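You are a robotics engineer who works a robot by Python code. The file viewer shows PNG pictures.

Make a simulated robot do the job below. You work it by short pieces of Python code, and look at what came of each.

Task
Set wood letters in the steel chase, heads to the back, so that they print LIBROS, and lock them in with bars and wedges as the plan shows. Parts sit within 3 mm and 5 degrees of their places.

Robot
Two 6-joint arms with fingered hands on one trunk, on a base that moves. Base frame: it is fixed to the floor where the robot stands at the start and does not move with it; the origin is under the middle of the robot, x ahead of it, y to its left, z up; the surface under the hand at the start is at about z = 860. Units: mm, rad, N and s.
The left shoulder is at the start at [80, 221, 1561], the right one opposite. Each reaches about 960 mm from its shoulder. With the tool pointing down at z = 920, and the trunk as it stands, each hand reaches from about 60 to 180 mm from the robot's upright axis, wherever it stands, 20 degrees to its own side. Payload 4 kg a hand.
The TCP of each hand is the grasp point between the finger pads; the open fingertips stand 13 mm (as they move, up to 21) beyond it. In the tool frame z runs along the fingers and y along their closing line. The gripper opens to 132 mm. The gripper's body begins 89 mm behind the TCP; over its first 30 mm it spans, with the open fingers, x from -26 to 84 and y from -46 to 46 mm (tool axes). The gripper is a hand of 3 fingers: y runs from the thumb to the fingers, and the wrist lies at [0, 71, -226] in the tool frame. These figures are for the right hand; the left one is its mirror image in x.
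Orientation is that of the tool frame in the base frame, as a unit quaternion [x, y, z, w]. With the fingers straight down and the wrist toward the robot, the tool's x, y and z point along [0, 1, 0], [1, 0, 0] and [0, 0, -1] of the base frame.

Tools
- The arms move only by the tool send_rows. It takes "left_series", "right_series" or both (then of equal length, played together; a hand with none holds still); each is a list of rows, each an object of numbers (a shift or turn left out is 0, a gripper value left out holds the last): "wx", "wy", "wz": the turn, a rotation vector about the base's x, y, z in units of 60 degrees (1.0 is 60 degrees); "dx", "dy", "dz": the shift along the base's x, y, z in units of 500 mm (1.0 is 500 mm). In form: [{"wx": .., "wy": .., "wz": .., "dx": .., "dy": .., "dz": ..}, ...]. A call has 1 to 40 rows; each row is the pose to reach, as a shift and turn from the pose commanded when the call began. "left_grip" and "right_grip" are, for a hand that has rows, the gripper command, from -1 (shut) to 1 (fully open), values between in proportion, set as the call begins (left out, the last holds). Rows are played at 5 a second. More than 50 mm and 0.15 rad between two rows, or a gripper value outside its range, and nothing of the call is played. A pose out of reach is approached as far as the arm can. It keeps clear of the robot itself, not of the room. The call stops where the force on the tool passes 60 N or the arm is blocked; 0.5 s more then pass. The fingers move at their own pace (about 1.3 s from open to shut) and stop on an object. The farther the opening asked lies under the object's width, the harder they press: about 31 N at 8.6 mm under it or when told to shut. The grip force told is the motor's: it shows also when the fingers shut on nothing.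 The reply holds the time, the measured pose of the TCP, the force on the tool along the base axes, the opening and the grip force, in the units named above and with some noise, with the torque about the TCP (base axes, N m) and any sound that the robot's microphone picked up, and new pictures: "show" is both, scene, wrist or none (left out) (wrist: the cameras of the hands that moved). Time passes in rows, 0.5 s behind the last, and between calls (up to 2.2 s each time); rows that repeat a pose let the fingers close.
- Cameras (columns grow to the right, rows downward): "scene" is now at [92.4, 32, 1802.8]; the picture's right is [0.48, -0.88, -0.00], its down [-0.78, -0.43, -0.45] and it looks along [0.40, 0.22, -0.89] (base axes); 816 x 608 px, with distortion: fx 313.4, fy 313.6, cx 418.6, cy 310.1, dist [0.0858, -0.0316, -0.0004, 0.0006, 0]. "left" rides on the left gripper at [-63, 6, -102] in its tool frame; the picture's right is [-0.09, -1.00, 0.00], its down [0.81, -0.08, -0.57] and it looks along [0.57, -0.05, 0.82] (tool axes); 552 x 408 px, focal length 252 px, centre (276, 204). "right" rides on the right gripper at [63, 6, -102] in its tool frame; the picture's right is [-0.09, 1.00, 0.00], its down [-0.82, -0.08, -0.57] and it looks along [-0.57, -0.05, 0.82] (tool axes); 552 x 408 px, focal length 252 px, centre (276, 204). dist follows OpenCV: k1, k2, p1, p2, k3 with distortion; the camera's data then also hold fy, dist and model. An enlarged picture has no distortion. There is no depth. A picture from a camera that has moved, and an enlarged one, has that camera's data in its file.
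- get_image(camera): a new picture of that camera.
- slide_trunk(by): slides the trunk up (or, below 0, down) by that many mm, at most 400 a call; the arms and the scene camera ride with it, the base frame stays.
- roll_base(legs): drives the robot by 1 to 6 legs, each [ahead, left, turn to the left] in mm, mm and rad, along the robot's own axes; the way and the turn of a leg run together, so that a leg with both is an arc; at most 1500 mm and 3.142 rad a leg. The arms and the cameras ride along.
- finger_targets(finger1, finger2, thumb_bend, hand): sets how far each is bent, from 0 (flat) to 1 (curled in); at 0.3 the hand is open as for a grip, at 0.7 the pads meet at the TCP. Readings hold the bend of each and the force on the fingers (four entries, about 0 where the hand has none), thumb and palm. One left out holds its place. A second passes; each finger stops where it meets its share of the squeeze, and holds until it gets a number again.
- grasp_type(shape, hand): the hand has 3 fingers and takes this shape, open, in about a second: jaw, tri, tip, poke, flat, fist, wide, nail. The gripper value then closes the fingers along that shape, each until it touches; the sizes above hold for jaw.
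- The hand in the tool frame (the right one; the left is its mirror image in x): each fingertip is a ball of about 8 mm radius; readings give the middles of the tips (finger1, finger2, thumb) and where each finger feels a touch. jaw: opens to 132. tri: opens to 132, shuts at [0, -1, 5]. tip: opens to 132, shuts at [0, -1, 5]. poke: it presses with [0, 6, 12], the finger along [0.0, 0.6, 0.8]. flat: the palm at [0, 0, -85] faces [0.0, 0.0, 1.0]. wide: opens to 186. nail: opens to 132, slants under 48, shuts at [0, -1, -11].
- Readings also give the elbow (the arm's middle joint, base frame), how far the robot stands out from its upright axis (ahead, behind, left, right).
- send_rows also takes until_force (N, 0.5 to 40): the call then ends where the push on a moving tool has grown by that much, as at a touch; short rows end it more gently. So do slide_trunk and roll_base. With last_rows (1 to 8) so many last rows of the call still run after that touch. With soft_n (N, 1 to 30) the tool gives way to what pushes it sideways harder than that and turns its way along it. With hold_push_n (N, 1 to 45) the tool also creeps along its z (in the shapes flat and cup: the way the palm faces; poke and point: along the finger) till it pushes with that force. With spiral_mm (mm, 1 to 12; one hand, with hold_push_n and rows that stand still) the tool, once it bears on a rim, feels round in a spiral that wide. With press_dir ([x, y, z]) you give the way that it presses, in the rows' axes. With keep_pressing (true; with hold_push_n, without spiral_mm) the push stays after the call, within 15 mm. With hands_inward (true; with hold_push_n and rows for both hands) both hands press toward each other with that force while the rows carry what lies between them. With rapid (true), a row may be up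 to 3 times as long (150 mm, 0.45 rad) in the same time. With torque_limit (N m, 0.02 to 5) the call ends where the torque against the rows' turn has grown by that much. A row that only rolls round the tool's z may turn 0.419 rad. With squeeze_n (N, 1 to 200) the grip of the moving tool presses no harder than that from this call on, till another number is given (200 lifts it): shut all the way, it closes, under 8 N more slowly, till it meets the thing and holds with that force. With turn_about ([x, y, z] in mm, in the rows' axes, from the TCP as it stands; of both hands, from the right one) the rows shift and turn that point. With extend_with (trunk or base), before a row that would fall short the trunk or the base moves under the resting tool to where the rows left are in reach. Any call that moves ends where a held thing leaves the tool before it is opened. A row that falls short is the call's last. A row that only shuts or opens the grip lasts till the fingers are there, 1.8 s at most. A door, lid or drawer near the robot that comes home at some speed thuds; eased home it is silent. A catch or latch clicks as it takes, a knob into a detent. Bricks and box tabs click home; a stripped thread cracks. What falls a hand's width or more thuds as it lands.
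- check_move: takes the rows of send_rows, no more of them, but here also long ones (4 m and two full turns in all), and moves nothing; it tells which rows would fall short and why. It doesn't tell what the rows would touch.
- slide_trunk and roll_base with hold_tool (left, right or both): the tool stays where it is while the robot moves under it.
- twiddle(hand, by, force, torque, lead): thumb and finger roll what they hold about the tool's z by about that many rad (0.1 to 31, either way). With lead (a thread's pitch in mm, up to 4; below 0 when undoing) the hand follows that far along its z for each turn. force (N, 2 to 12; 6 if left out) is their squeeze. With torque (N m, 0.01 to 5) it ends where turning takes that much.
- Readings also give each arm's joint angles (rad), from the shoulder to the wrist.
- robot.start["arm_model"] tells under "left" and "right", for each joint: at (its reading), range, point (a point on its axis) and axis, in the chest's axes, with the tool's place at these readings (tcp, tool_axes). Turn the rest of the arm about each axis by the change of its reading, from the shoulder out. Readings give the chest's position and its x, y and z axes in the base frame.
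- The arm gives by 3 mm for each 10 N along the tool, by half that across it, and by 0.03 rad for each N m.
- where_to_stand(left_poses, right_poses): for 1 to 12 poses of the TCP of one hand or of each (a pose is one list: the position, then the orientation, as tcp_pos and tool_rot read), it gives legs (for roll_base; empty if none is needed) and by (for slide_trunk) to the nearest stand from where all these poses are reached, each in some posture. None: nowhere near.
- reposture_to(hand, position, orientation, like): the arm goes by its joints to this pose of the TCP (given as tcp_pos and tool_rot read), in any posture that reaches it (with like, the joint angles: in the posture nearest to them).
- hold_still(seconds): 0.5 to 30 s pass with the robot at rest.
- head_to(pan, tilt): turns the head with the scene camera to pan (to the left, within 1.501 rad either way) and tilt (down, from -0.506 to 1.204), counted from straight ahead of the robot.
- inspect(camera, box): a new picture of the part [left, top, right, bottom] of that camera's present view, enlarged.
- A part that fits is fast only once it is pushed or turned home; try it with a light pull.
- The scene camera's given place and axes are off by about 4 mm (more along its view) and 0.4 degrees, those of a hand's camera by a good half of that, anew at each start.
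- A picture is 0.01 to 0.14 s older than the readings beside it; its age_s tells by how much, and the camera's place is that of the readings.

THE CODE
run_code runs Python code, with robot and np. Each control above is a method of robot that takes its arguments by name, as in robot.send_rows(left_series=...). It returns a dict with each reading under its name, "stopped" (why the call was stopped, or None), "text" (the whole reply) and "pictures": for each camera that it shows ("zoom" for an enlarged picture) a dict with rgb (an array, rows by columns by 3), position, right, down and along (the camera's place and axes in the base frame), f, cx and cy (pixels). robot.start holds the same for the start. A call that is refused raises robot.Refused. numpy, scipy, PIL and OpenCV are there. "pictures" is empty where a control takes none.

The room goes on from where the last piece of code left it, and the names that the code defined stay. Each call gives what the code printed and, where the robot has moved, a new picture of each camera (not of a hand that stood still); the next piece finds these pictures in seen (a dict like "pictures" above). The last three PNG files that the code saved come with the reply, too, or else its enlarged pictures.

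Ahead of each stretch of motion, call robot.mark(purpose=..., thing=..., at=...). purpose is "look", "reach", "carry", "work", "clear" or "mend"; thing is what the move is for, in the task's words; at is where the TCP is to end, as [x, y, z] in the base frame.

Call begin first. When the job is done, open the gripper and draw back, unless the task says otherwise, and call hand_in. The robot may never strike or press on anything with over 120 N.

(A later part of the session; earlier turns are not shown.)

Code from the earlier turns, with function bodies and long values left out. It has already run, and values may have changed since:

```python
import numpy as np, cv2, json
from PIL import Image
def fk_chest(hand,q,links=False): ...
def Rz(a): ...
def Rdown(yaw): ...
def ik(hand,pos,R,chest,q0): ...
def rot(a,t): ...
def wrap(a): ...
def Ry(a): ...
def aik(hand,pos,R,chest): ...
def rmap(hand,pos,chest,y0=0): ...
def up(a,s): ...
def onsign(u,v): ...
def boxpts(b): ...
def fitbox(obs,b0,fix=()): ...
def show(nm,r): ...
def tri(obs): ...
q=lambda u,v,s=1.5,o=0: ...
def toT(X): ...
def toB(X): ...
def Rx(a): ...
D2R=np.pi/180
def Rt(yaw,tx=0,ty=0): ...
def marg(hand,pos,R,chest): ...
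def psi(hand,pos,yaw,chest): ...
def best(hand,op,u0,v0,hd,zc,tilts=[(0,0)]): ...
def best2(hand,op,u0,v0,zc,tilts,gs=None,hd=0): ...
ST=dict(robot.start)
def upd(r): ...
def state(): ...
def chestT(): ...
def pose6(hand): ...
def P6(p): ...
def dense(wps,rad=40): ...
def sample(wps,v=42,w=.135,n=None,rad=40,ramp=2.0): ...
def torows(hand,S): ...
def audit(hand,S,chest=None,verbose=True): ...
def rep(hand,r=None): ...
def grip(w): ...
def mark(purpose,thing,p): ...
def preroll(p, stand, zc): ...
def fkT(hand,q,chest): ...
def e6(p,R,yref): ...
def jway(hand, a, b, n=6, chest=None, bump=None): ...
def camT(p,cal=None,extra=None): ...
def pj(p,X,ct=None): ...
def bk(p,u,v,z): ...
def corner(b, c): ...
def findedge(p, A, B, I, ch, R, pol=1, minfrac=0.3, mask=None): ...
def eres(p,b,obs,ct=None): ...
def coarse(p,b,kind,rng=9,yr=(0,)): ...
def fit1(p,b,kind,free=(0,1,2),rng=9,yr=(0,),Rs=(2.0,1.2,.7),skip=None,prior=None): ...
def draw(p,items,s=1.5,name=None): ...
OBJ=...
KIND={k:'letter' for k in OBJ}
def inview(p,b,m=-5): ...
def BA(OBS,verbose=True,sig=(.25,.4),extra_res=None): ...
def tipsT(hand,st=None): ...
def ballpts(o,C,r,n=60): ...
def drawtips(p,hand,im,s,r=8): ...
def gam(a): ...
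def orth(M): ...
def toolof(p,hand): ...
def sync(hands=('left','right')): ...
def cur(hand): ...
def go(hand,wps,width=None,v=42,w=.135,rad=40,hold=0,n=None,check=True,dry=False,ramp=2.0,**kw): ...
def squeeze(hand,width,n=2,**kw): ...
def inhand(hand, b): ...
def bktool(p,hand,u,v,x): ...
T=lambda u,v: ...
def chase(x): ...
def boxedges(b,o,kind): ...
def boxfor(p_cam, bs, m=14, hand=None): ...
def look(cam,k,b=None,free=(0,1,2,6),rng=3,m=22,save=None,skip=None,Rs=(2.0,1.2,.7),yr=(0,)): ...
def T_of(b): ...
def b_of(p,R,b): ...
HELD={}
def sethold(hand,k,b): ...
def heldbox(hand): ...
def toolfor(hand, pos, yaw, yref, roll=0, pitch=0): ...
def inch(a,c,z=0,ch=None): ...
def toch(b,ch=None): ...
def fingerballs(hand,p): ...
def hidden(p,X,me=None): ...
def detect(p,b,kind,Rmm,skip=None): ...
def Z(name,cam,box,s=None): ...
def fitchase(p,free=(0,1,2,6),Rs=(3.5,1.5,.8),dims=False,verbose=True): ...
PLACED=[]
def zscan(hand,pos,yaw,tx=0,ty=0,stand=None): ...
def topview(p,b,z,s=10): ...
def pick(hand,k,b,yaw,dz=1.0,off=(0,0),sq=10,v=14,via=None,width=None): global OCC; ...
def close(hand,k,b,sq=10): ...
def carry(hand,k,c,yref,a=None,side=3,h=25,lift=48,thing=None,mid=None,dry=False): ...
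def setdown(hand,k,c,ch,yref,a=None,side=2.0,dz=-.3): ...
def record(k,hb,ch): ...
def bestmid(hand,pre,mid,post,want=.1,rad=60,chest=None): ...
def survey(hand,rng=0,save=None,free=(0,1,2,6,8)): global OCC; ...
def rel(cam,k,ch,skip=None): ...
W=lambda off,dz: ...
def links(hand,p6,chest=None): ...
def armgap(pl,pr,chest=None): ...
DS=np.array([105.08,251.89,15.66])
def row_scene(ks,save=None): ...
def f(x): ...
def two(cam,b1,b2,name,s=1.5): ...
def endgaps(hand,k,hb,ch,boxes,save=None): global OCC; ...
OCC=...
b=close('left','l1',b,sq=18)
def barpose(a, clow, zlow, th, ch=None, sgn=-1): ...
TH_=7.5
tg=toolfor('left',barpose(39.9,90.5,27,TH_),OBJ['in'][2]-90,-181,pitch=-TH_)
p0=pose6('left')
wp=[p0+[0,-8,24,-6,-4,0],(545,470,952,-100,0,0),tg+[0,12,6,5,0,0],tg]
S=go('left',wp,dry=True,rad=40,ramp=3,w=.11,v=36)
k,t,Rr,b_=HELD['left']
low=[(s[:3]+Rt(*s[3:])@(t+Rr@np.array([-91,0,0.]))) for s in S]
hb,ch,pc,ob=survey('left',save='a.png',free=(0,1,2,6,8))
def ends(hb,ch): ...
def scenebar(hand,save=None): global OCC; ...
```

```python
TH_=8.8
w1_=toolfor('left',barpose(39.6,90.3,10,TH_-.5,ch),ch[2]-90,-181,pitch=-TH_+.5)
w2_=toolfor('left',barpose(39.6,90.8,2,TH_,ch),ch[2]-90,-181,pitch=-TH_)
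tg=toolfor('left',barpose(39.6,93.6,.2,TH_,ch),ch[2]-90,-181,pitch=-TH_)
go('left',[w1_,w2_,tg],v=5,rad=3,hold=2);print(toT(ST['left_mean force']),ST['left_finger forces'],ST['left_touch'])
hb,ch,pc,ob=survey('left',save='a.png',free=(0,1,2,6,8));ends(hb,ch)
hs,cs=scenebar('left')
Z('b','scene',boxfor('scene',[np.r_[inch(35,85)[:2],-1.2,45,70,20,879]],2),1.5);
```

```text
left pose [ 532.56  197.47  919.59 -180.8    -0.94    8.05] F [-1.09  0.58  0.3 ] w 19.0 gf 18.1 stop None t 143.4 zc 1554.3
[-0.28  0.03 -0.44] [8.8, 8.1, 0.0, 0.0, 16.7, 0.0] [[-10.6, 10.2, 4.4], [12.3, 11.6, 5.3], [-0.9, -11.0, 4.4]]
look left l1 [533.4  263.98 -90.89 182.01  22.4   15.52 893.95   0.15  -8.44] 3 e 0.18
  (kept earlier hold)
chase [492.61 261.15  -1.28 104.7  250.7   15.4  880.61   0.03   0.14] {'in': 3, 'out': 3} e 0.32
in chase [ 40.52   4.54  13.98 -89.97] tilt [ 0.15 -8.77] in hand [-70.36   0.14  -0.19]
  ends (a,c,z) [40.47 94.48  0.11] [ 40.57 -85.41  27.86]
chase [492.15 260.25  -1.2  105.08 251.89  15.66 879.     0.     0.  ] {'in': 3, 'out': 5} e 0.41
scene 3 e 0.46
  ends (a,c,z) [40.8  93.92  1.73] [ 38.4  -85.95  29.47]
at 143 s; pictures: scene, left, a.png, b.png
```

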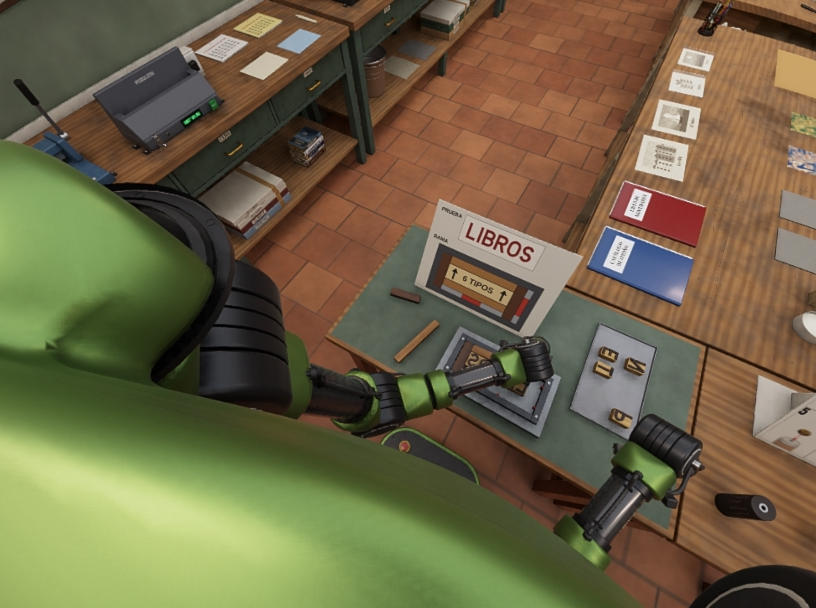

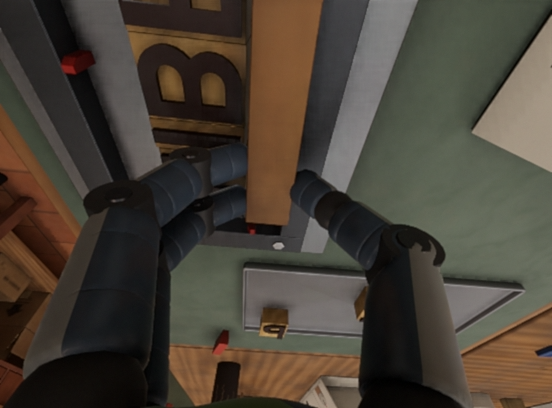

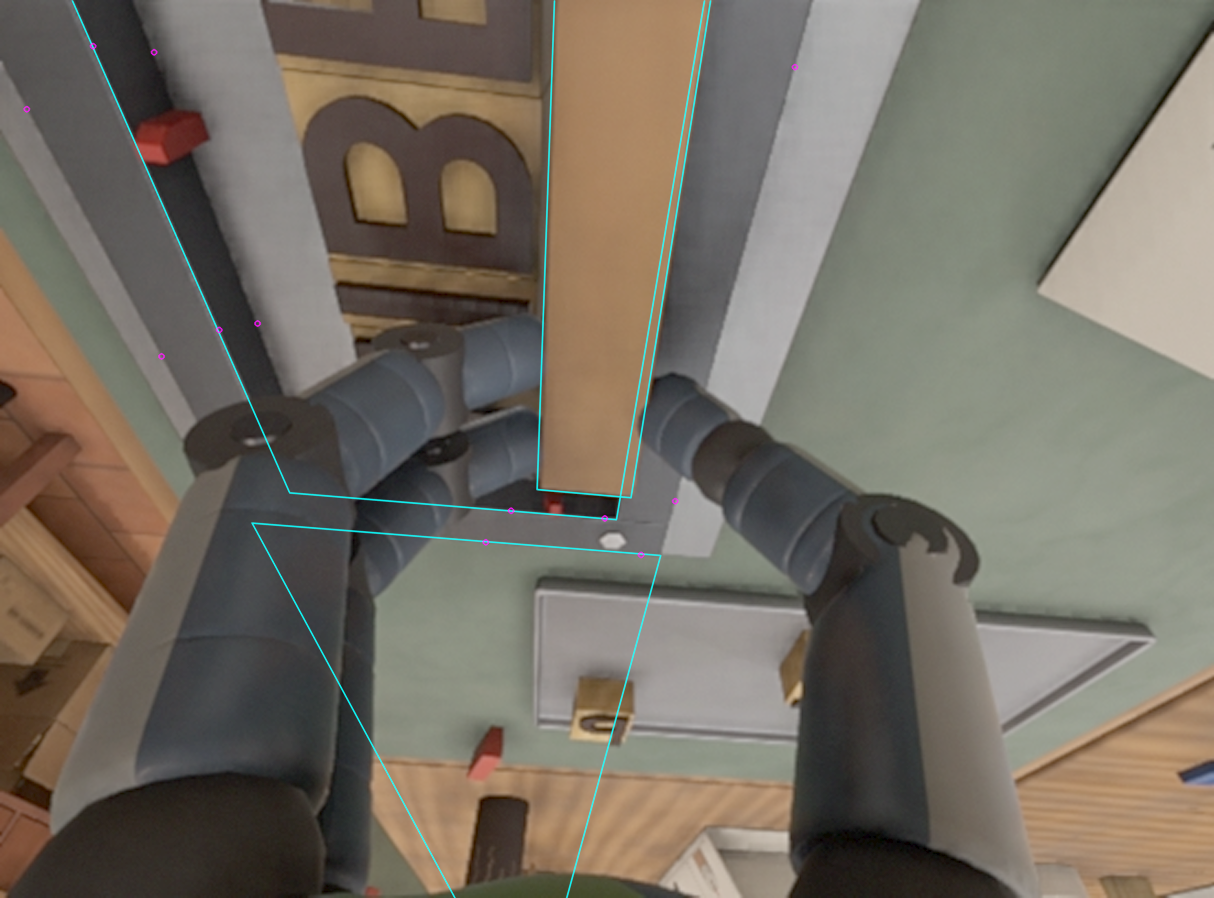

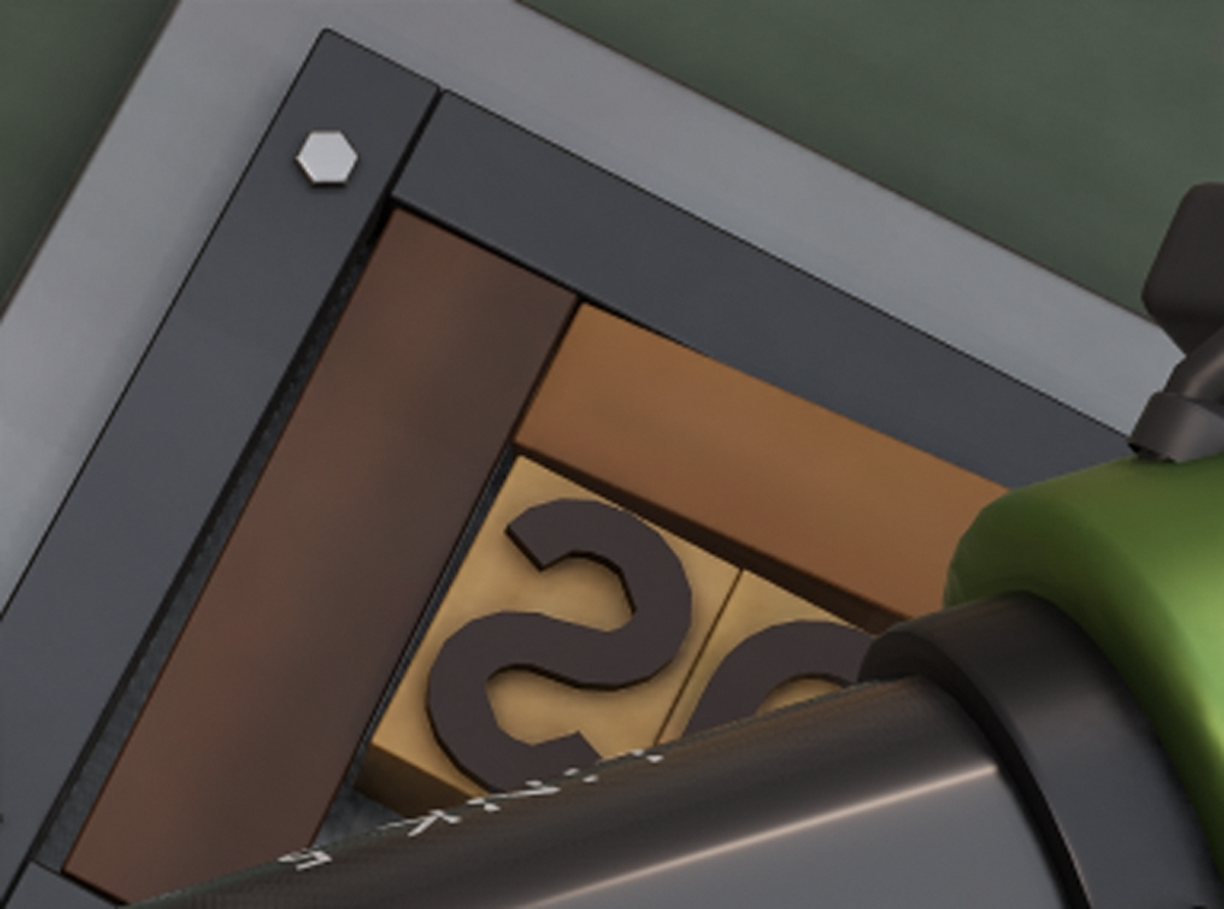

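```python
mark('clear','light bar',pose6('left'))
r=squeeze('left',31,n=1);print([l for l in r['text'].split('\n') if not l.startswith(('left','right'))])
OBJ['l1']=np.r_[inch(40.5,3.2)[:2],-91.2,182.1,22.4,15.5,OBJ['in'][6]]
if 'l1' not in PLACED: PLACED.append('l1')
OCC=[OBJ[j] for j in PLACED];pc=Z('x','left',[0,0,552,408]);ch,ob,tw=fitchase(pc,free=(0,1,2,6,7,8))
b0=np.r_[inch(40.5,3.2,0,ch)[:2],ch[2]-90,182.1,22.4,15.5,ch[6]]
Image.fromarray(gam(draw(pc,[(b0,None)],2.2))).save('a.png')
```

```text
left pose [ 532.71  197.36  919.86 -180.84   -0.92    8.02] F [ 0.19 -0.05  0.2 ] w 28.9 gf 0.0 stop None t 144.6 zc 1554.4
  tips [[-11.4, 22.0, 4.6], [12.3, 23.1, 4.8], [0.7, -22.9, 3.4]] forces [0.2, 0.1, 0.0, 0.1, 0.1, 0.0]
['time: 144.6', 'trunk travel left (down, up): [-807.0, 33.0]', 'robot x, y, heading: [-1.2, 319.1, 0.245]', 'stands out: [523.0, 290.0, 321.0, 430.0]', 'chest position: [0.2, 318.9, 1554.4]', 'chest axes: [[0.9698, 0.2437, -0.0013], [-0.2437, 0.9698, 0.0008], [0.0015, -0.0004, 1.0]]', 'head pan, tilt: [0.501, 1.098]']
chase [492.61 261.44  -1.25 104.7  250.7   15.4  880.58   0.01   0.18] {'in': 4, 'out': 3} e 0.56
at 145 s; pictures: scene, left, a.png
```

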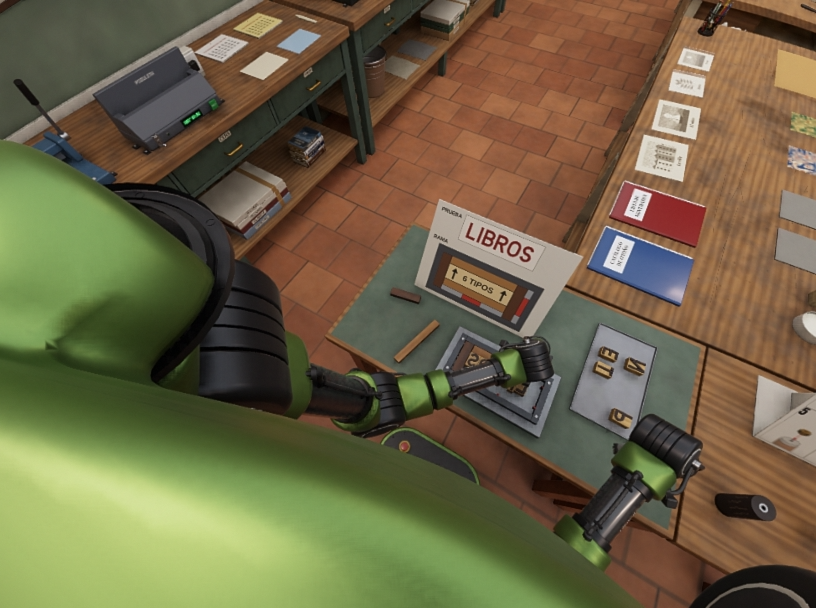

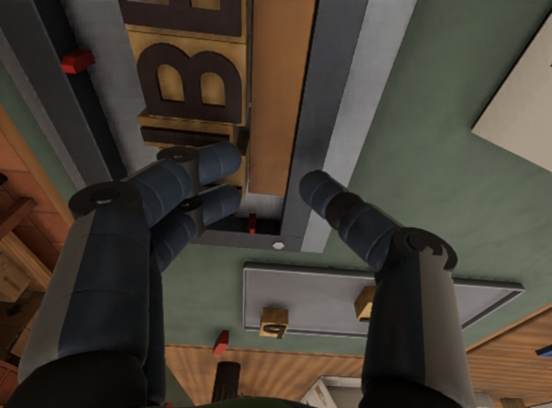

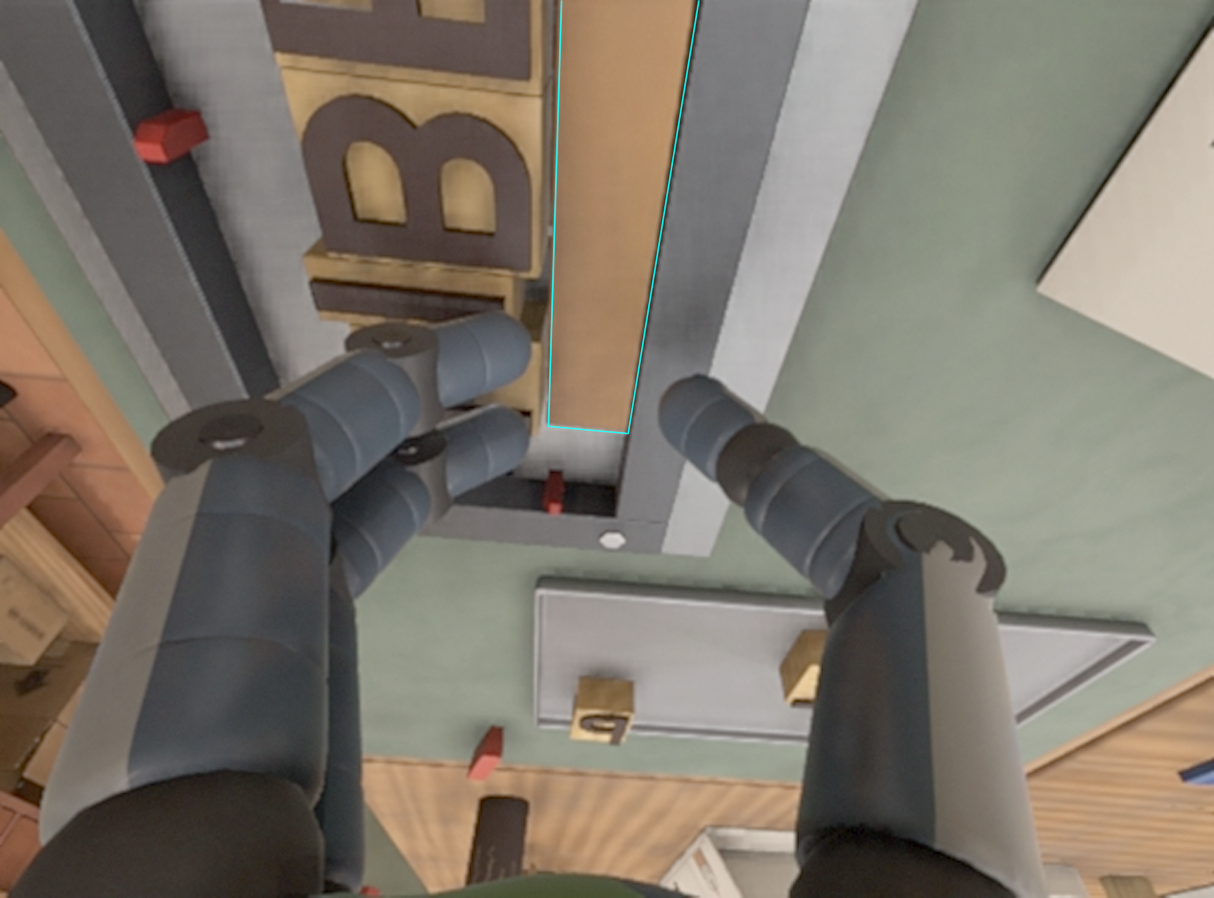

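```python
print(ST.get('left_touch'),ST['left_finger forces'])
Z('a','left',[120,85,280,215],2)
Z('b','scene',boxfor('scene',[np.r_[inch(-10,-55)[:2],-1.2,70,100,20,879]],2),1.3)
T_=(tipsT('left')-[ch[0],ch[1],ch[6]]);P,R=cur('left');print((np.array(ST['left_fingertips'])@R.T+P-[ch[0],ch[1],ch[6]])@Rz(ch[2]*D2R))
OCC=[OBJ['B'],OBJ['L']];b0=np.array(OBJ['I']);b0[:2]=inch(-1,-49.8,0,ch)[:2];b0[6]=ch[6];bi=look('left','I',b0,free=(0,2),rng=0)[0];print(toch(bi,ch))
```

```text
[[-10.6, 10.2, 4.4], [12.3, 11.6, 5.3], [-0.9, -11.0, 4.4]] [0.2, 0.1, 0.0, 0.1, 0.1, 0.0]
[[ 19.32 -52.7   33.49]
 [ 18.44 -76.2   36.61]
 [ 64.35 -64.18  35.65]]
look left I [490.23 211.67   0.54  44.87  15.74  19.41 880.58] 6 e 1.50
[ -1.29 -49.81   0.     1.8 ]
at 145 s; pictures: a.png, b.png
```

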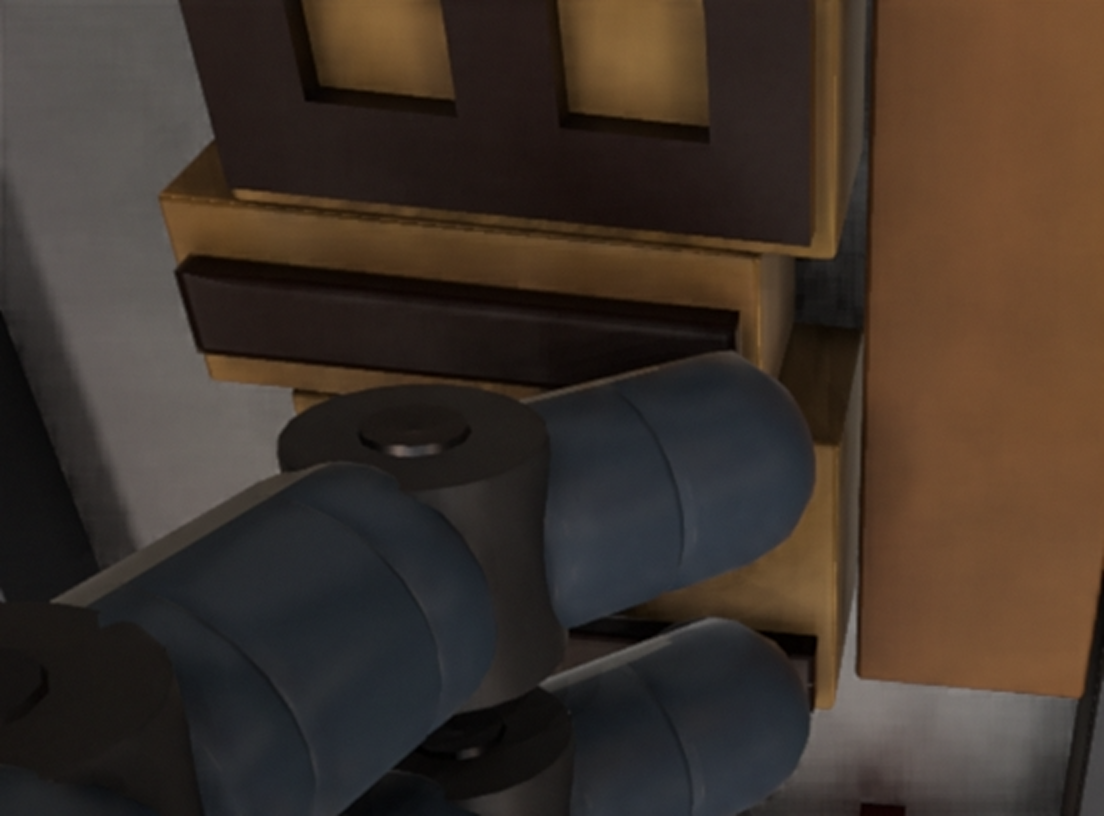

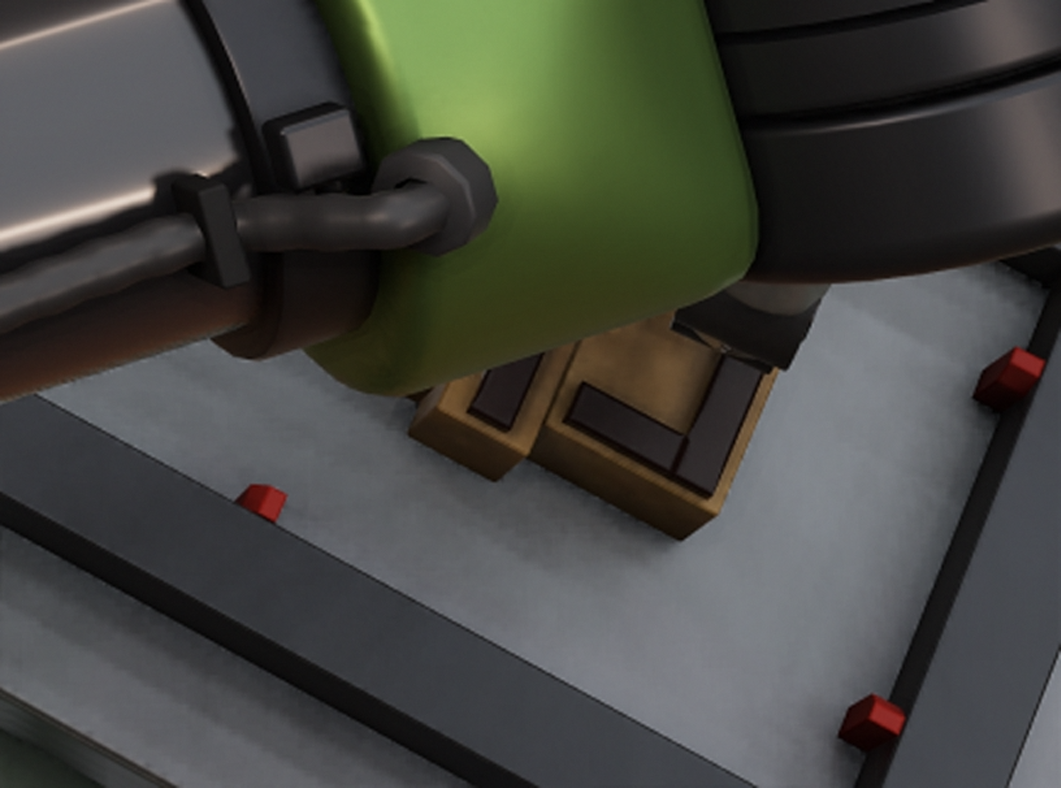

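```python
p0=pose6('left');ea=Rz(ch[2]*D2R)[:,0]
tg=p0+np.r_[ea*6.6-[0,0,.7],0,0,0]
mark('mend','letter I',tg)
go('left',[p0-[0,0,.7,0,0,0],tg],v=2.5,rad=.3,hold=1,ramp=1);print(ST['left_finger forces'],ST.get('left_touch'))
Z('a','left',[120,85,280,215],2);
```

```text
left pose [ 537.36  197.2   918.47 -180.86   -0.98    7.96] F [-0.24  0.27 -0.8 ] w 30.8 gf 0.1 stop None t 145.7 zc 1554.3
[0.0, 0.1, 0.0, 0.0, 0.0, 0.0] [[-10.6, 10.2, 4.4], [12.3, 11.6, 5.3], [-0.9, -11.0, 4.4]]
at 146 s; pictures: scene, left, a.png
```

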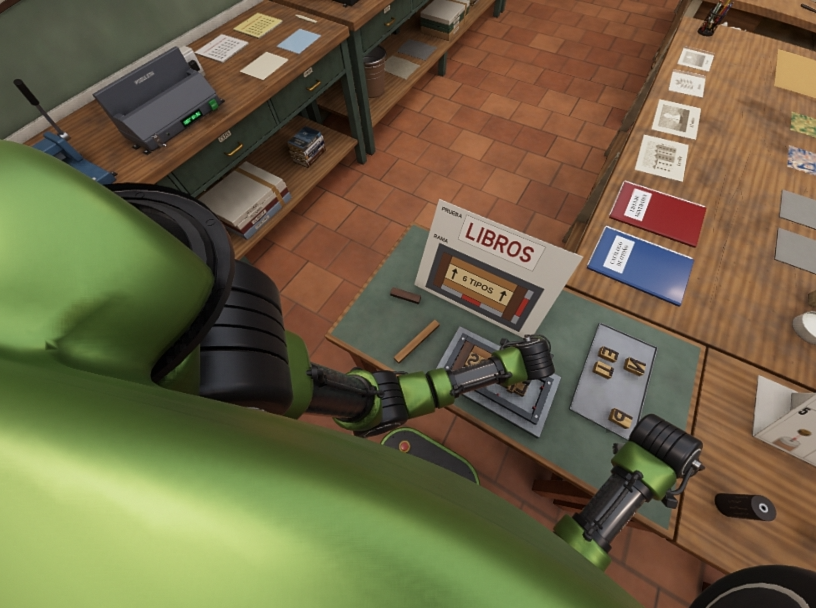

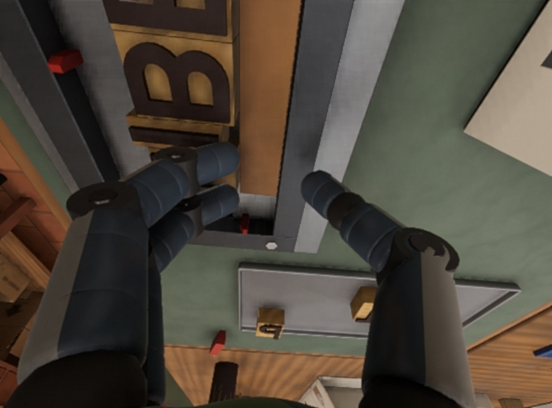

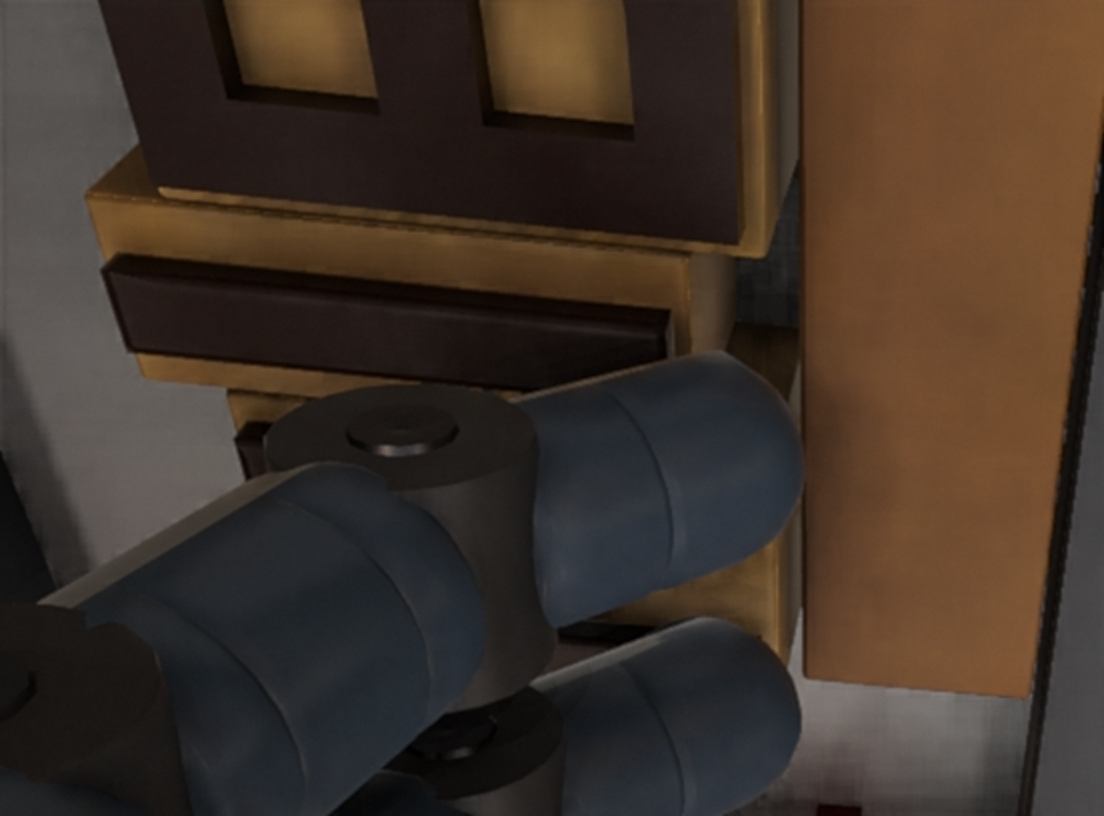

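```python
p=Z('s1','scene',boxfor('scene',[OBJ['out']],14))
Image.fromarray(gam(up(p['rgb'],1.5))).save('s1.png')
q=robot.get_image(camera='left')['pictures']['left'];Image.fromarray(gam(up(q['rgb'],2))).save('l1.png')
q=robot.get_image(camera='scene')['pictures']['scene'];Image.fromarray(gam(up(q['rgb'],1.5))).save('s0.png')
rep('left');rep('right');print(ST['left_fingertips'])
```

```text
left pose [ 537.36  197.2   918.47 -180.86   -0.98    7.96] F [-0.24  0.27 -0.8 ] w 30.8 gf 0.1 stop None t 145.7 zc 1554.3
right pose [423.   -59.19 988.83 108.     0.08  -0.02] F [ 0.19 -0.05  0.3 ] w 12.0 gf 12.4 stop None t 145.7 zc 1554.3
[[-12.3, 22.7, 4.8], [12.3, 23.1, 4.8], [0.5, -23.8, 3.8]]
at 146 s; pictures: s1.png, l1.png, s0.png
```

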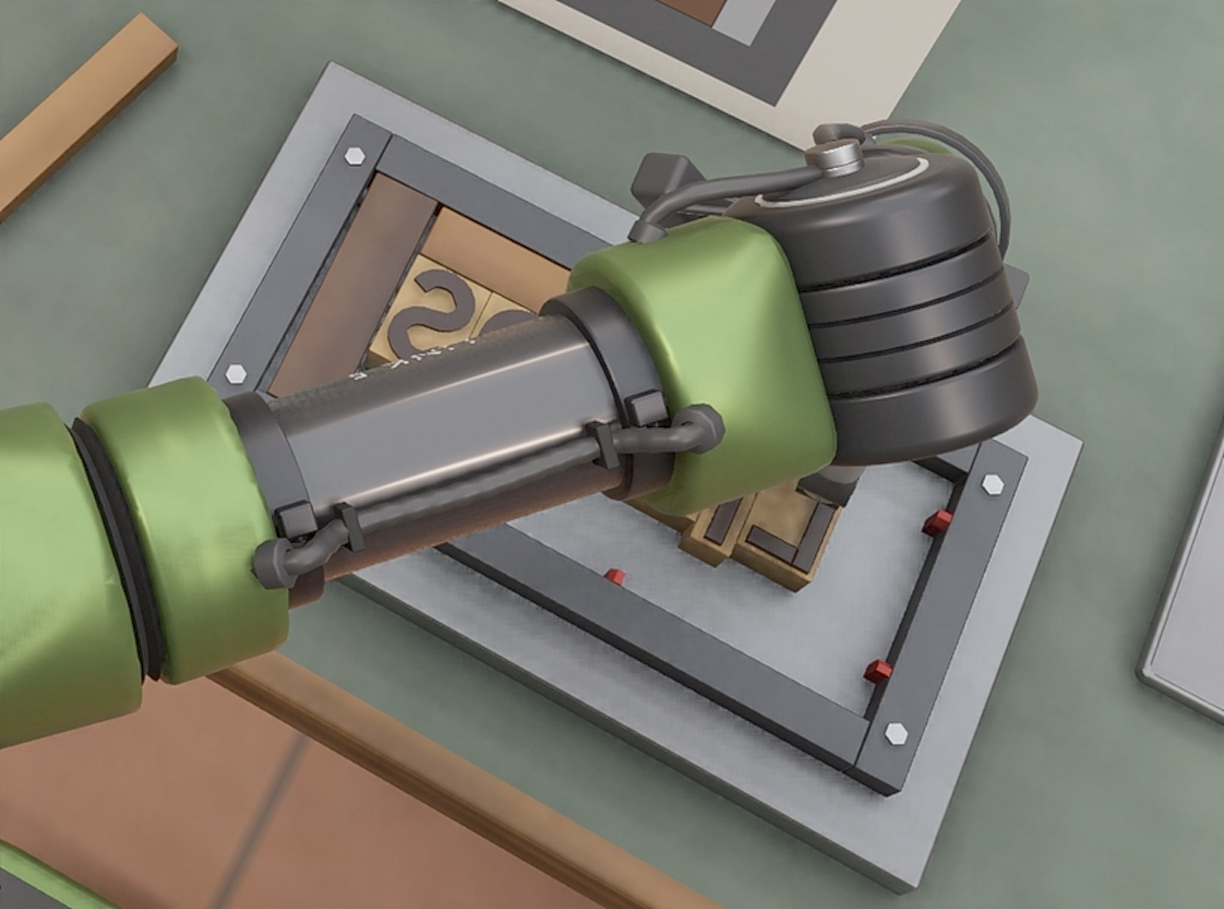

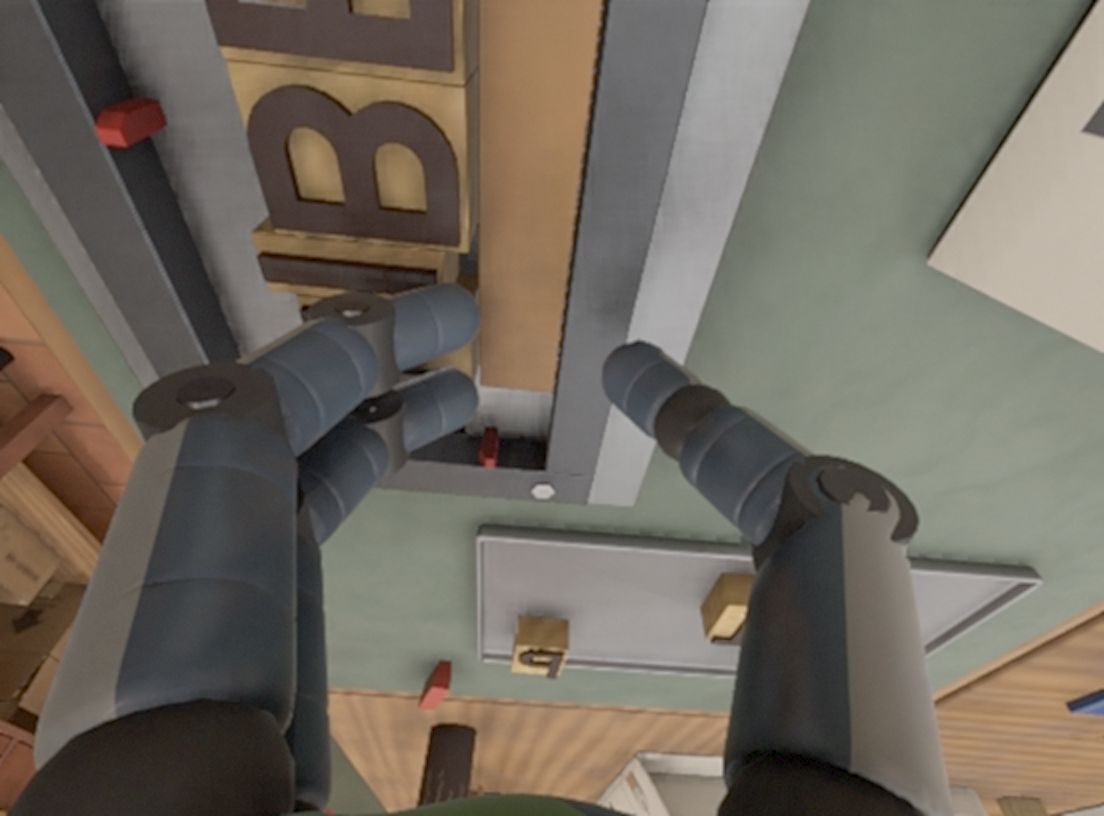

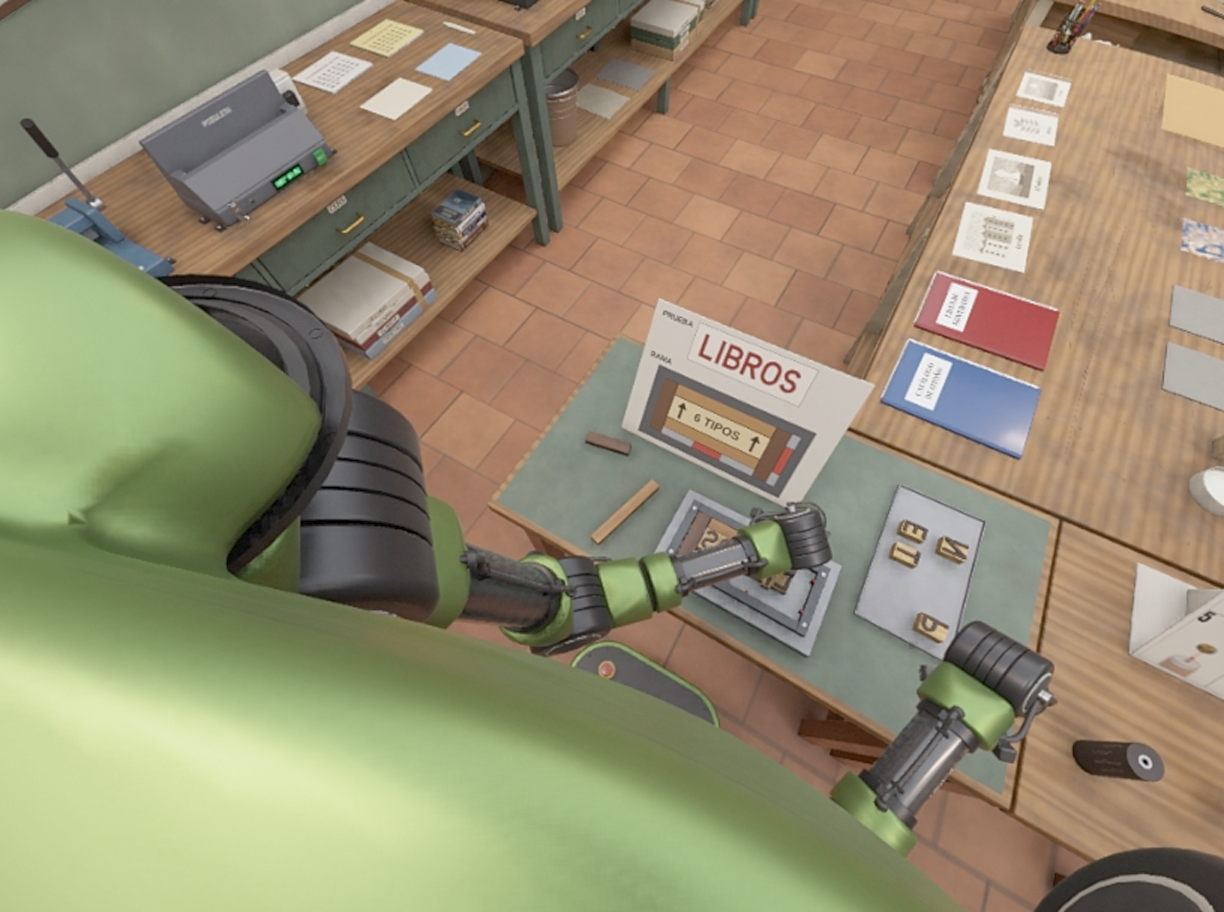

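```python
OBJ['I'][:2]=inch(-1.3,-49.8)[:2]
p0=pose6('left');print(p0)
# finger1 (tool x=-12.3) in front of I
def tcp_for_tip(tip_world,tip_tool,yaw,tx=0,ty=0): return np.r_[np.array(tip_world)-Rt(yaw,tx,ty)@np.array(tip_tool),yaw,tx,ty]
hov=tcp_for_tip(inch(-36,-49.8,38),[-12.3,60,4.8],-181.2,0,0);print(hov)
print('f2',toch(np.r_[(hov[:3]+Rt(*hov[3:])@[12.3,60,4.8])[:2],0,0,0,0,(hov[:3]+Rt(*hov[3:])@[12.3,60,4.8])[2]]))
print('th',toch(np.r_[(hov[:3]+Rt(*hov[3:])@[0,-61,4])[:2],0,0,0,0,(hov[:3]+Rt(*hov[3:])@[0,-61,4])[2]]))
low=hov.copy();low[2]-=23
S=go('left',[(p0[0]-2,p0[1],p0[2]+14,-181,0,5),hov,low],v=14,dry=True)
```

```text
[ 537.36  197.2   918.47 -180.86   -0.98    7.96]
[ 515.04  197.99  921.8  -181.2     0.      0.  ]
f2 [-36.01 -74.4   38.     1.17]
th [ 84.99 -62.17  38.8    1.17]
left 6 rows; margins [0.79 0.79 0.82 0.85 0.86 0.87] 
  max dq [0.04 0.01 0.   0.04 0.05 0.05 0.03] q end [-0.85  0.18  0.    1.3  -0.58 -1.04 -2.13]
min margin 0.79 every row is in reach
at 146 s; pictures: scene
```

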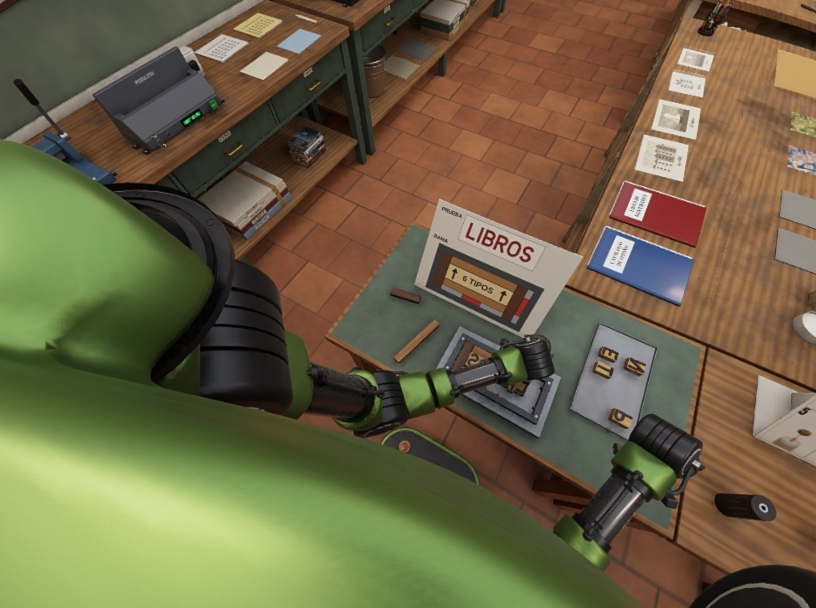

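```python
mark('mend','wood letter I',low)
go('left',[(p0[0]-3,p0[1],p0[2]+12,-181,0,4)],n=2)
go('left',[(hov[0]+3,hov[1],hov[2]+7,-181.2,0,0),hov],v=8,rad=6,width=104)
print(ST['left_fingertips'],ST['left_finger forces'])
OCC=[OBJ[j] for j in PLACED if j!='I']
bI,obs,e,p=look('left','I',rng=2,m=60,save='a.png')
OCC=[OBJ[j] for j in PLACED];pc=Z('kk','left',[0,0,552,408]);ch,ob,tw=fitchase(pc,free=(0,1,2,6,7,8))
print('I',toch(bI,ch))
def tipsch(hand,ch=None):
    ch=OBJ['in'] if ch is None else ch
    P,R=cur(hand);X=P+np.array(ST[hand+'_fingertips'])@R.T
    return (X-[ch[0],ch[1],ch[6]])@Rz(ch[2]*D2R)
print(tipsch('left',ch))
```

```text
left pose [ 534.47  197.83  930.56 -180.84   -0.11    4.16] F [-1.12  0.48  0.1 ] w 31.0 gf 0.0 stop None t 146.7 zc 1554.4
left pose [ 515.87  197.92  920.85 -181.32   -0.17   -0.03] F [-0.05  0.63 -0.9 ] w 105.4 gf 0.2 stop None t 148.1 zc 1554.3
[[-12.0, 59.0, 5.6], [11.9, 60.1, 5.7], [0.8, -61.1, 4.6]] [0.0, 0.0, 0.0, 0.0, 0.0, 0.1]
look left I [490.06 210.92  -1.29  44.87  15.74  19.41 879.57] 5 e 0.32
chase [492.46 261.11  -1.33 104.7  250.7   15.4  879.47   0.06   0.14] {'in': 6, 'out': 3} e 0.23
I [ -1.24 -50.23   0.1    0.03]
[[-34.15 -50.62  35.97]
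 [-35.25 -74.52  35.86]
 [ 85.96 -63.42  36.61]]
at 148 s; pictures: scene, left, a.png
```

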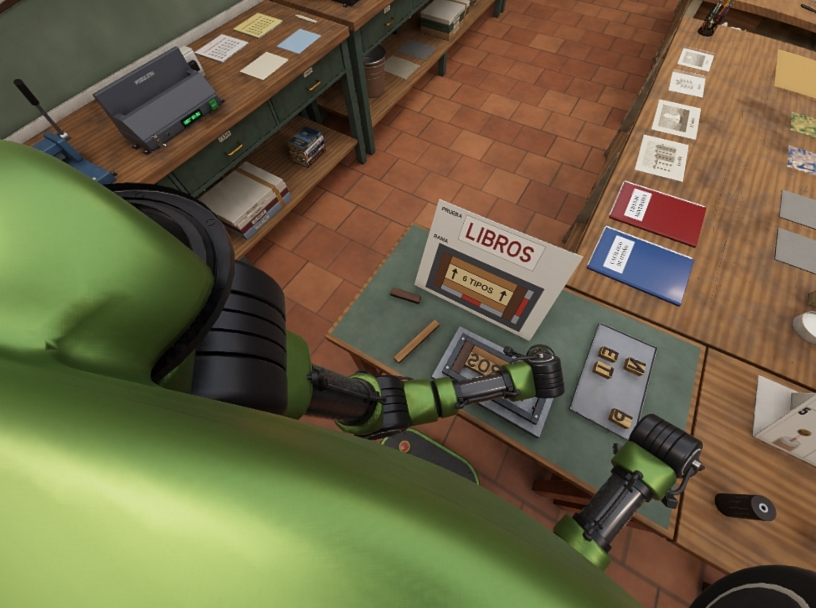

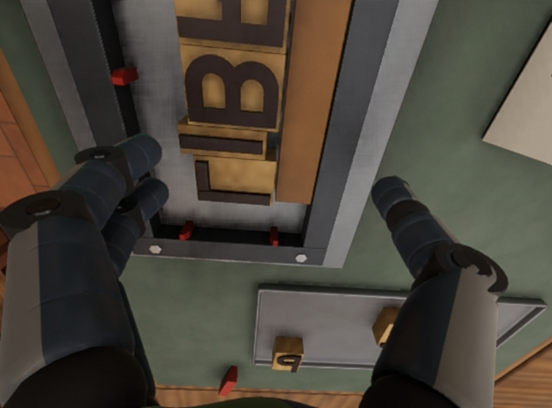

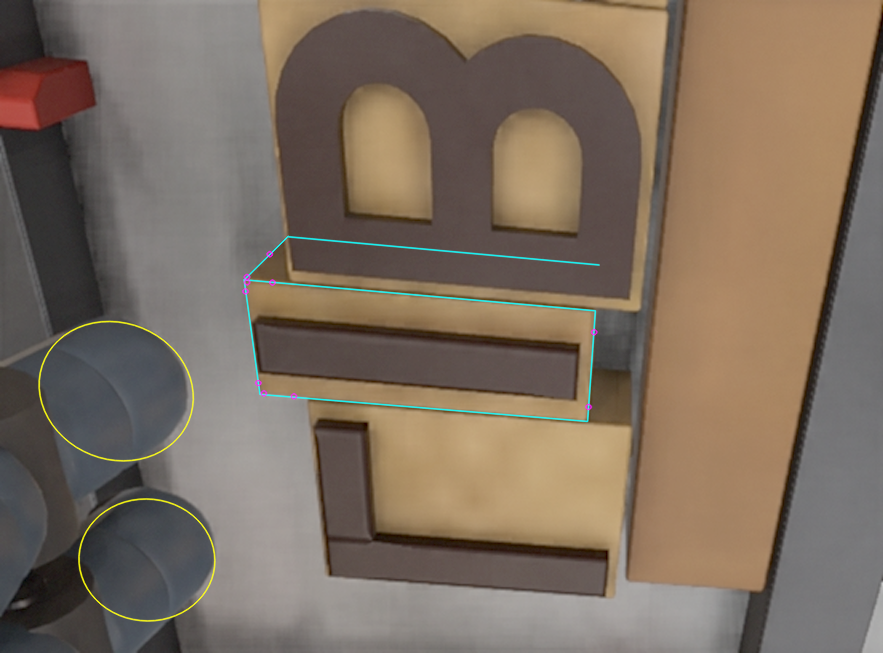

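```python
p0=pose6('left');ea=Rz(OBJ['in'][2]*D2R)@[1,0,0];ec=Rz(OBJ['in'][2]*D2R)@[0,1,0];ez=np.array([0,0,1.])
def sh(p,a=0,c=0,z=0,yaw=0,tx=0,ty=0): return np.r_[np.array(p[:3])+a*ea+c*ec+z*ez,p[3]+yaw,p[4]+tx,p[5]+ty]
A=sh(p0,-.7,.3,-21.5);B=sh(p0,9.0,.3,-21.5)
mark('mend','wood letter I',B)
go('left',[A,B],v=6,rad=2,until_force=4)
print(ST['left_fingertips'],ST['left_finger forces'])
OBJ['I'][:2]=inch(5,-50)[:2]
OCC=[OBJ[j] for j in PLACED if j!='I']
bI,obs,e,p=look('left','I',rng=3,m=60,save='a.png')
OCC=[OBJ[j] for j in PLACED];pc=Z('kk','left',[0,0,552,408]);ch,ob,tw=fitchase(pc,free=(0,1,2,6,7,8))
print('I',toch(bI,ch));print(tipsch('left',ch))
```

```text
left pose [ 524.    196.14  900.51 -181.31   -0.12    0.02] F [ 0.53 -0.34  0.8 ] w 105.5 gf 0.1 stop None t 150.0 zc 1554.3
[[-12.0, 59.0, 5.6], [11.9, 60.1, 5.7], [0.8, -61.1, 4.6]] [0.0, 0.0, 0.0, 0.0, 0.0, 0.1]
look left I [494.47 209.74  -1.65  44.87  15.74  19.41 879.  ] 0 e 9.00
chase [492.37 259.06  -1.29 104.7  250.7   15.4  879.5    0.01   0.22] {'in': 6, 'out': 3} e 0.32
I [  3.21 -49.26  -0.5   -0.36]
[[-25.97 -50.17  15.52]
 [-27.08 -74.07  15.44]
 [ 94.13 -63.02  16.29]]
at 150 s; pictures: scene, left, a.png
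```

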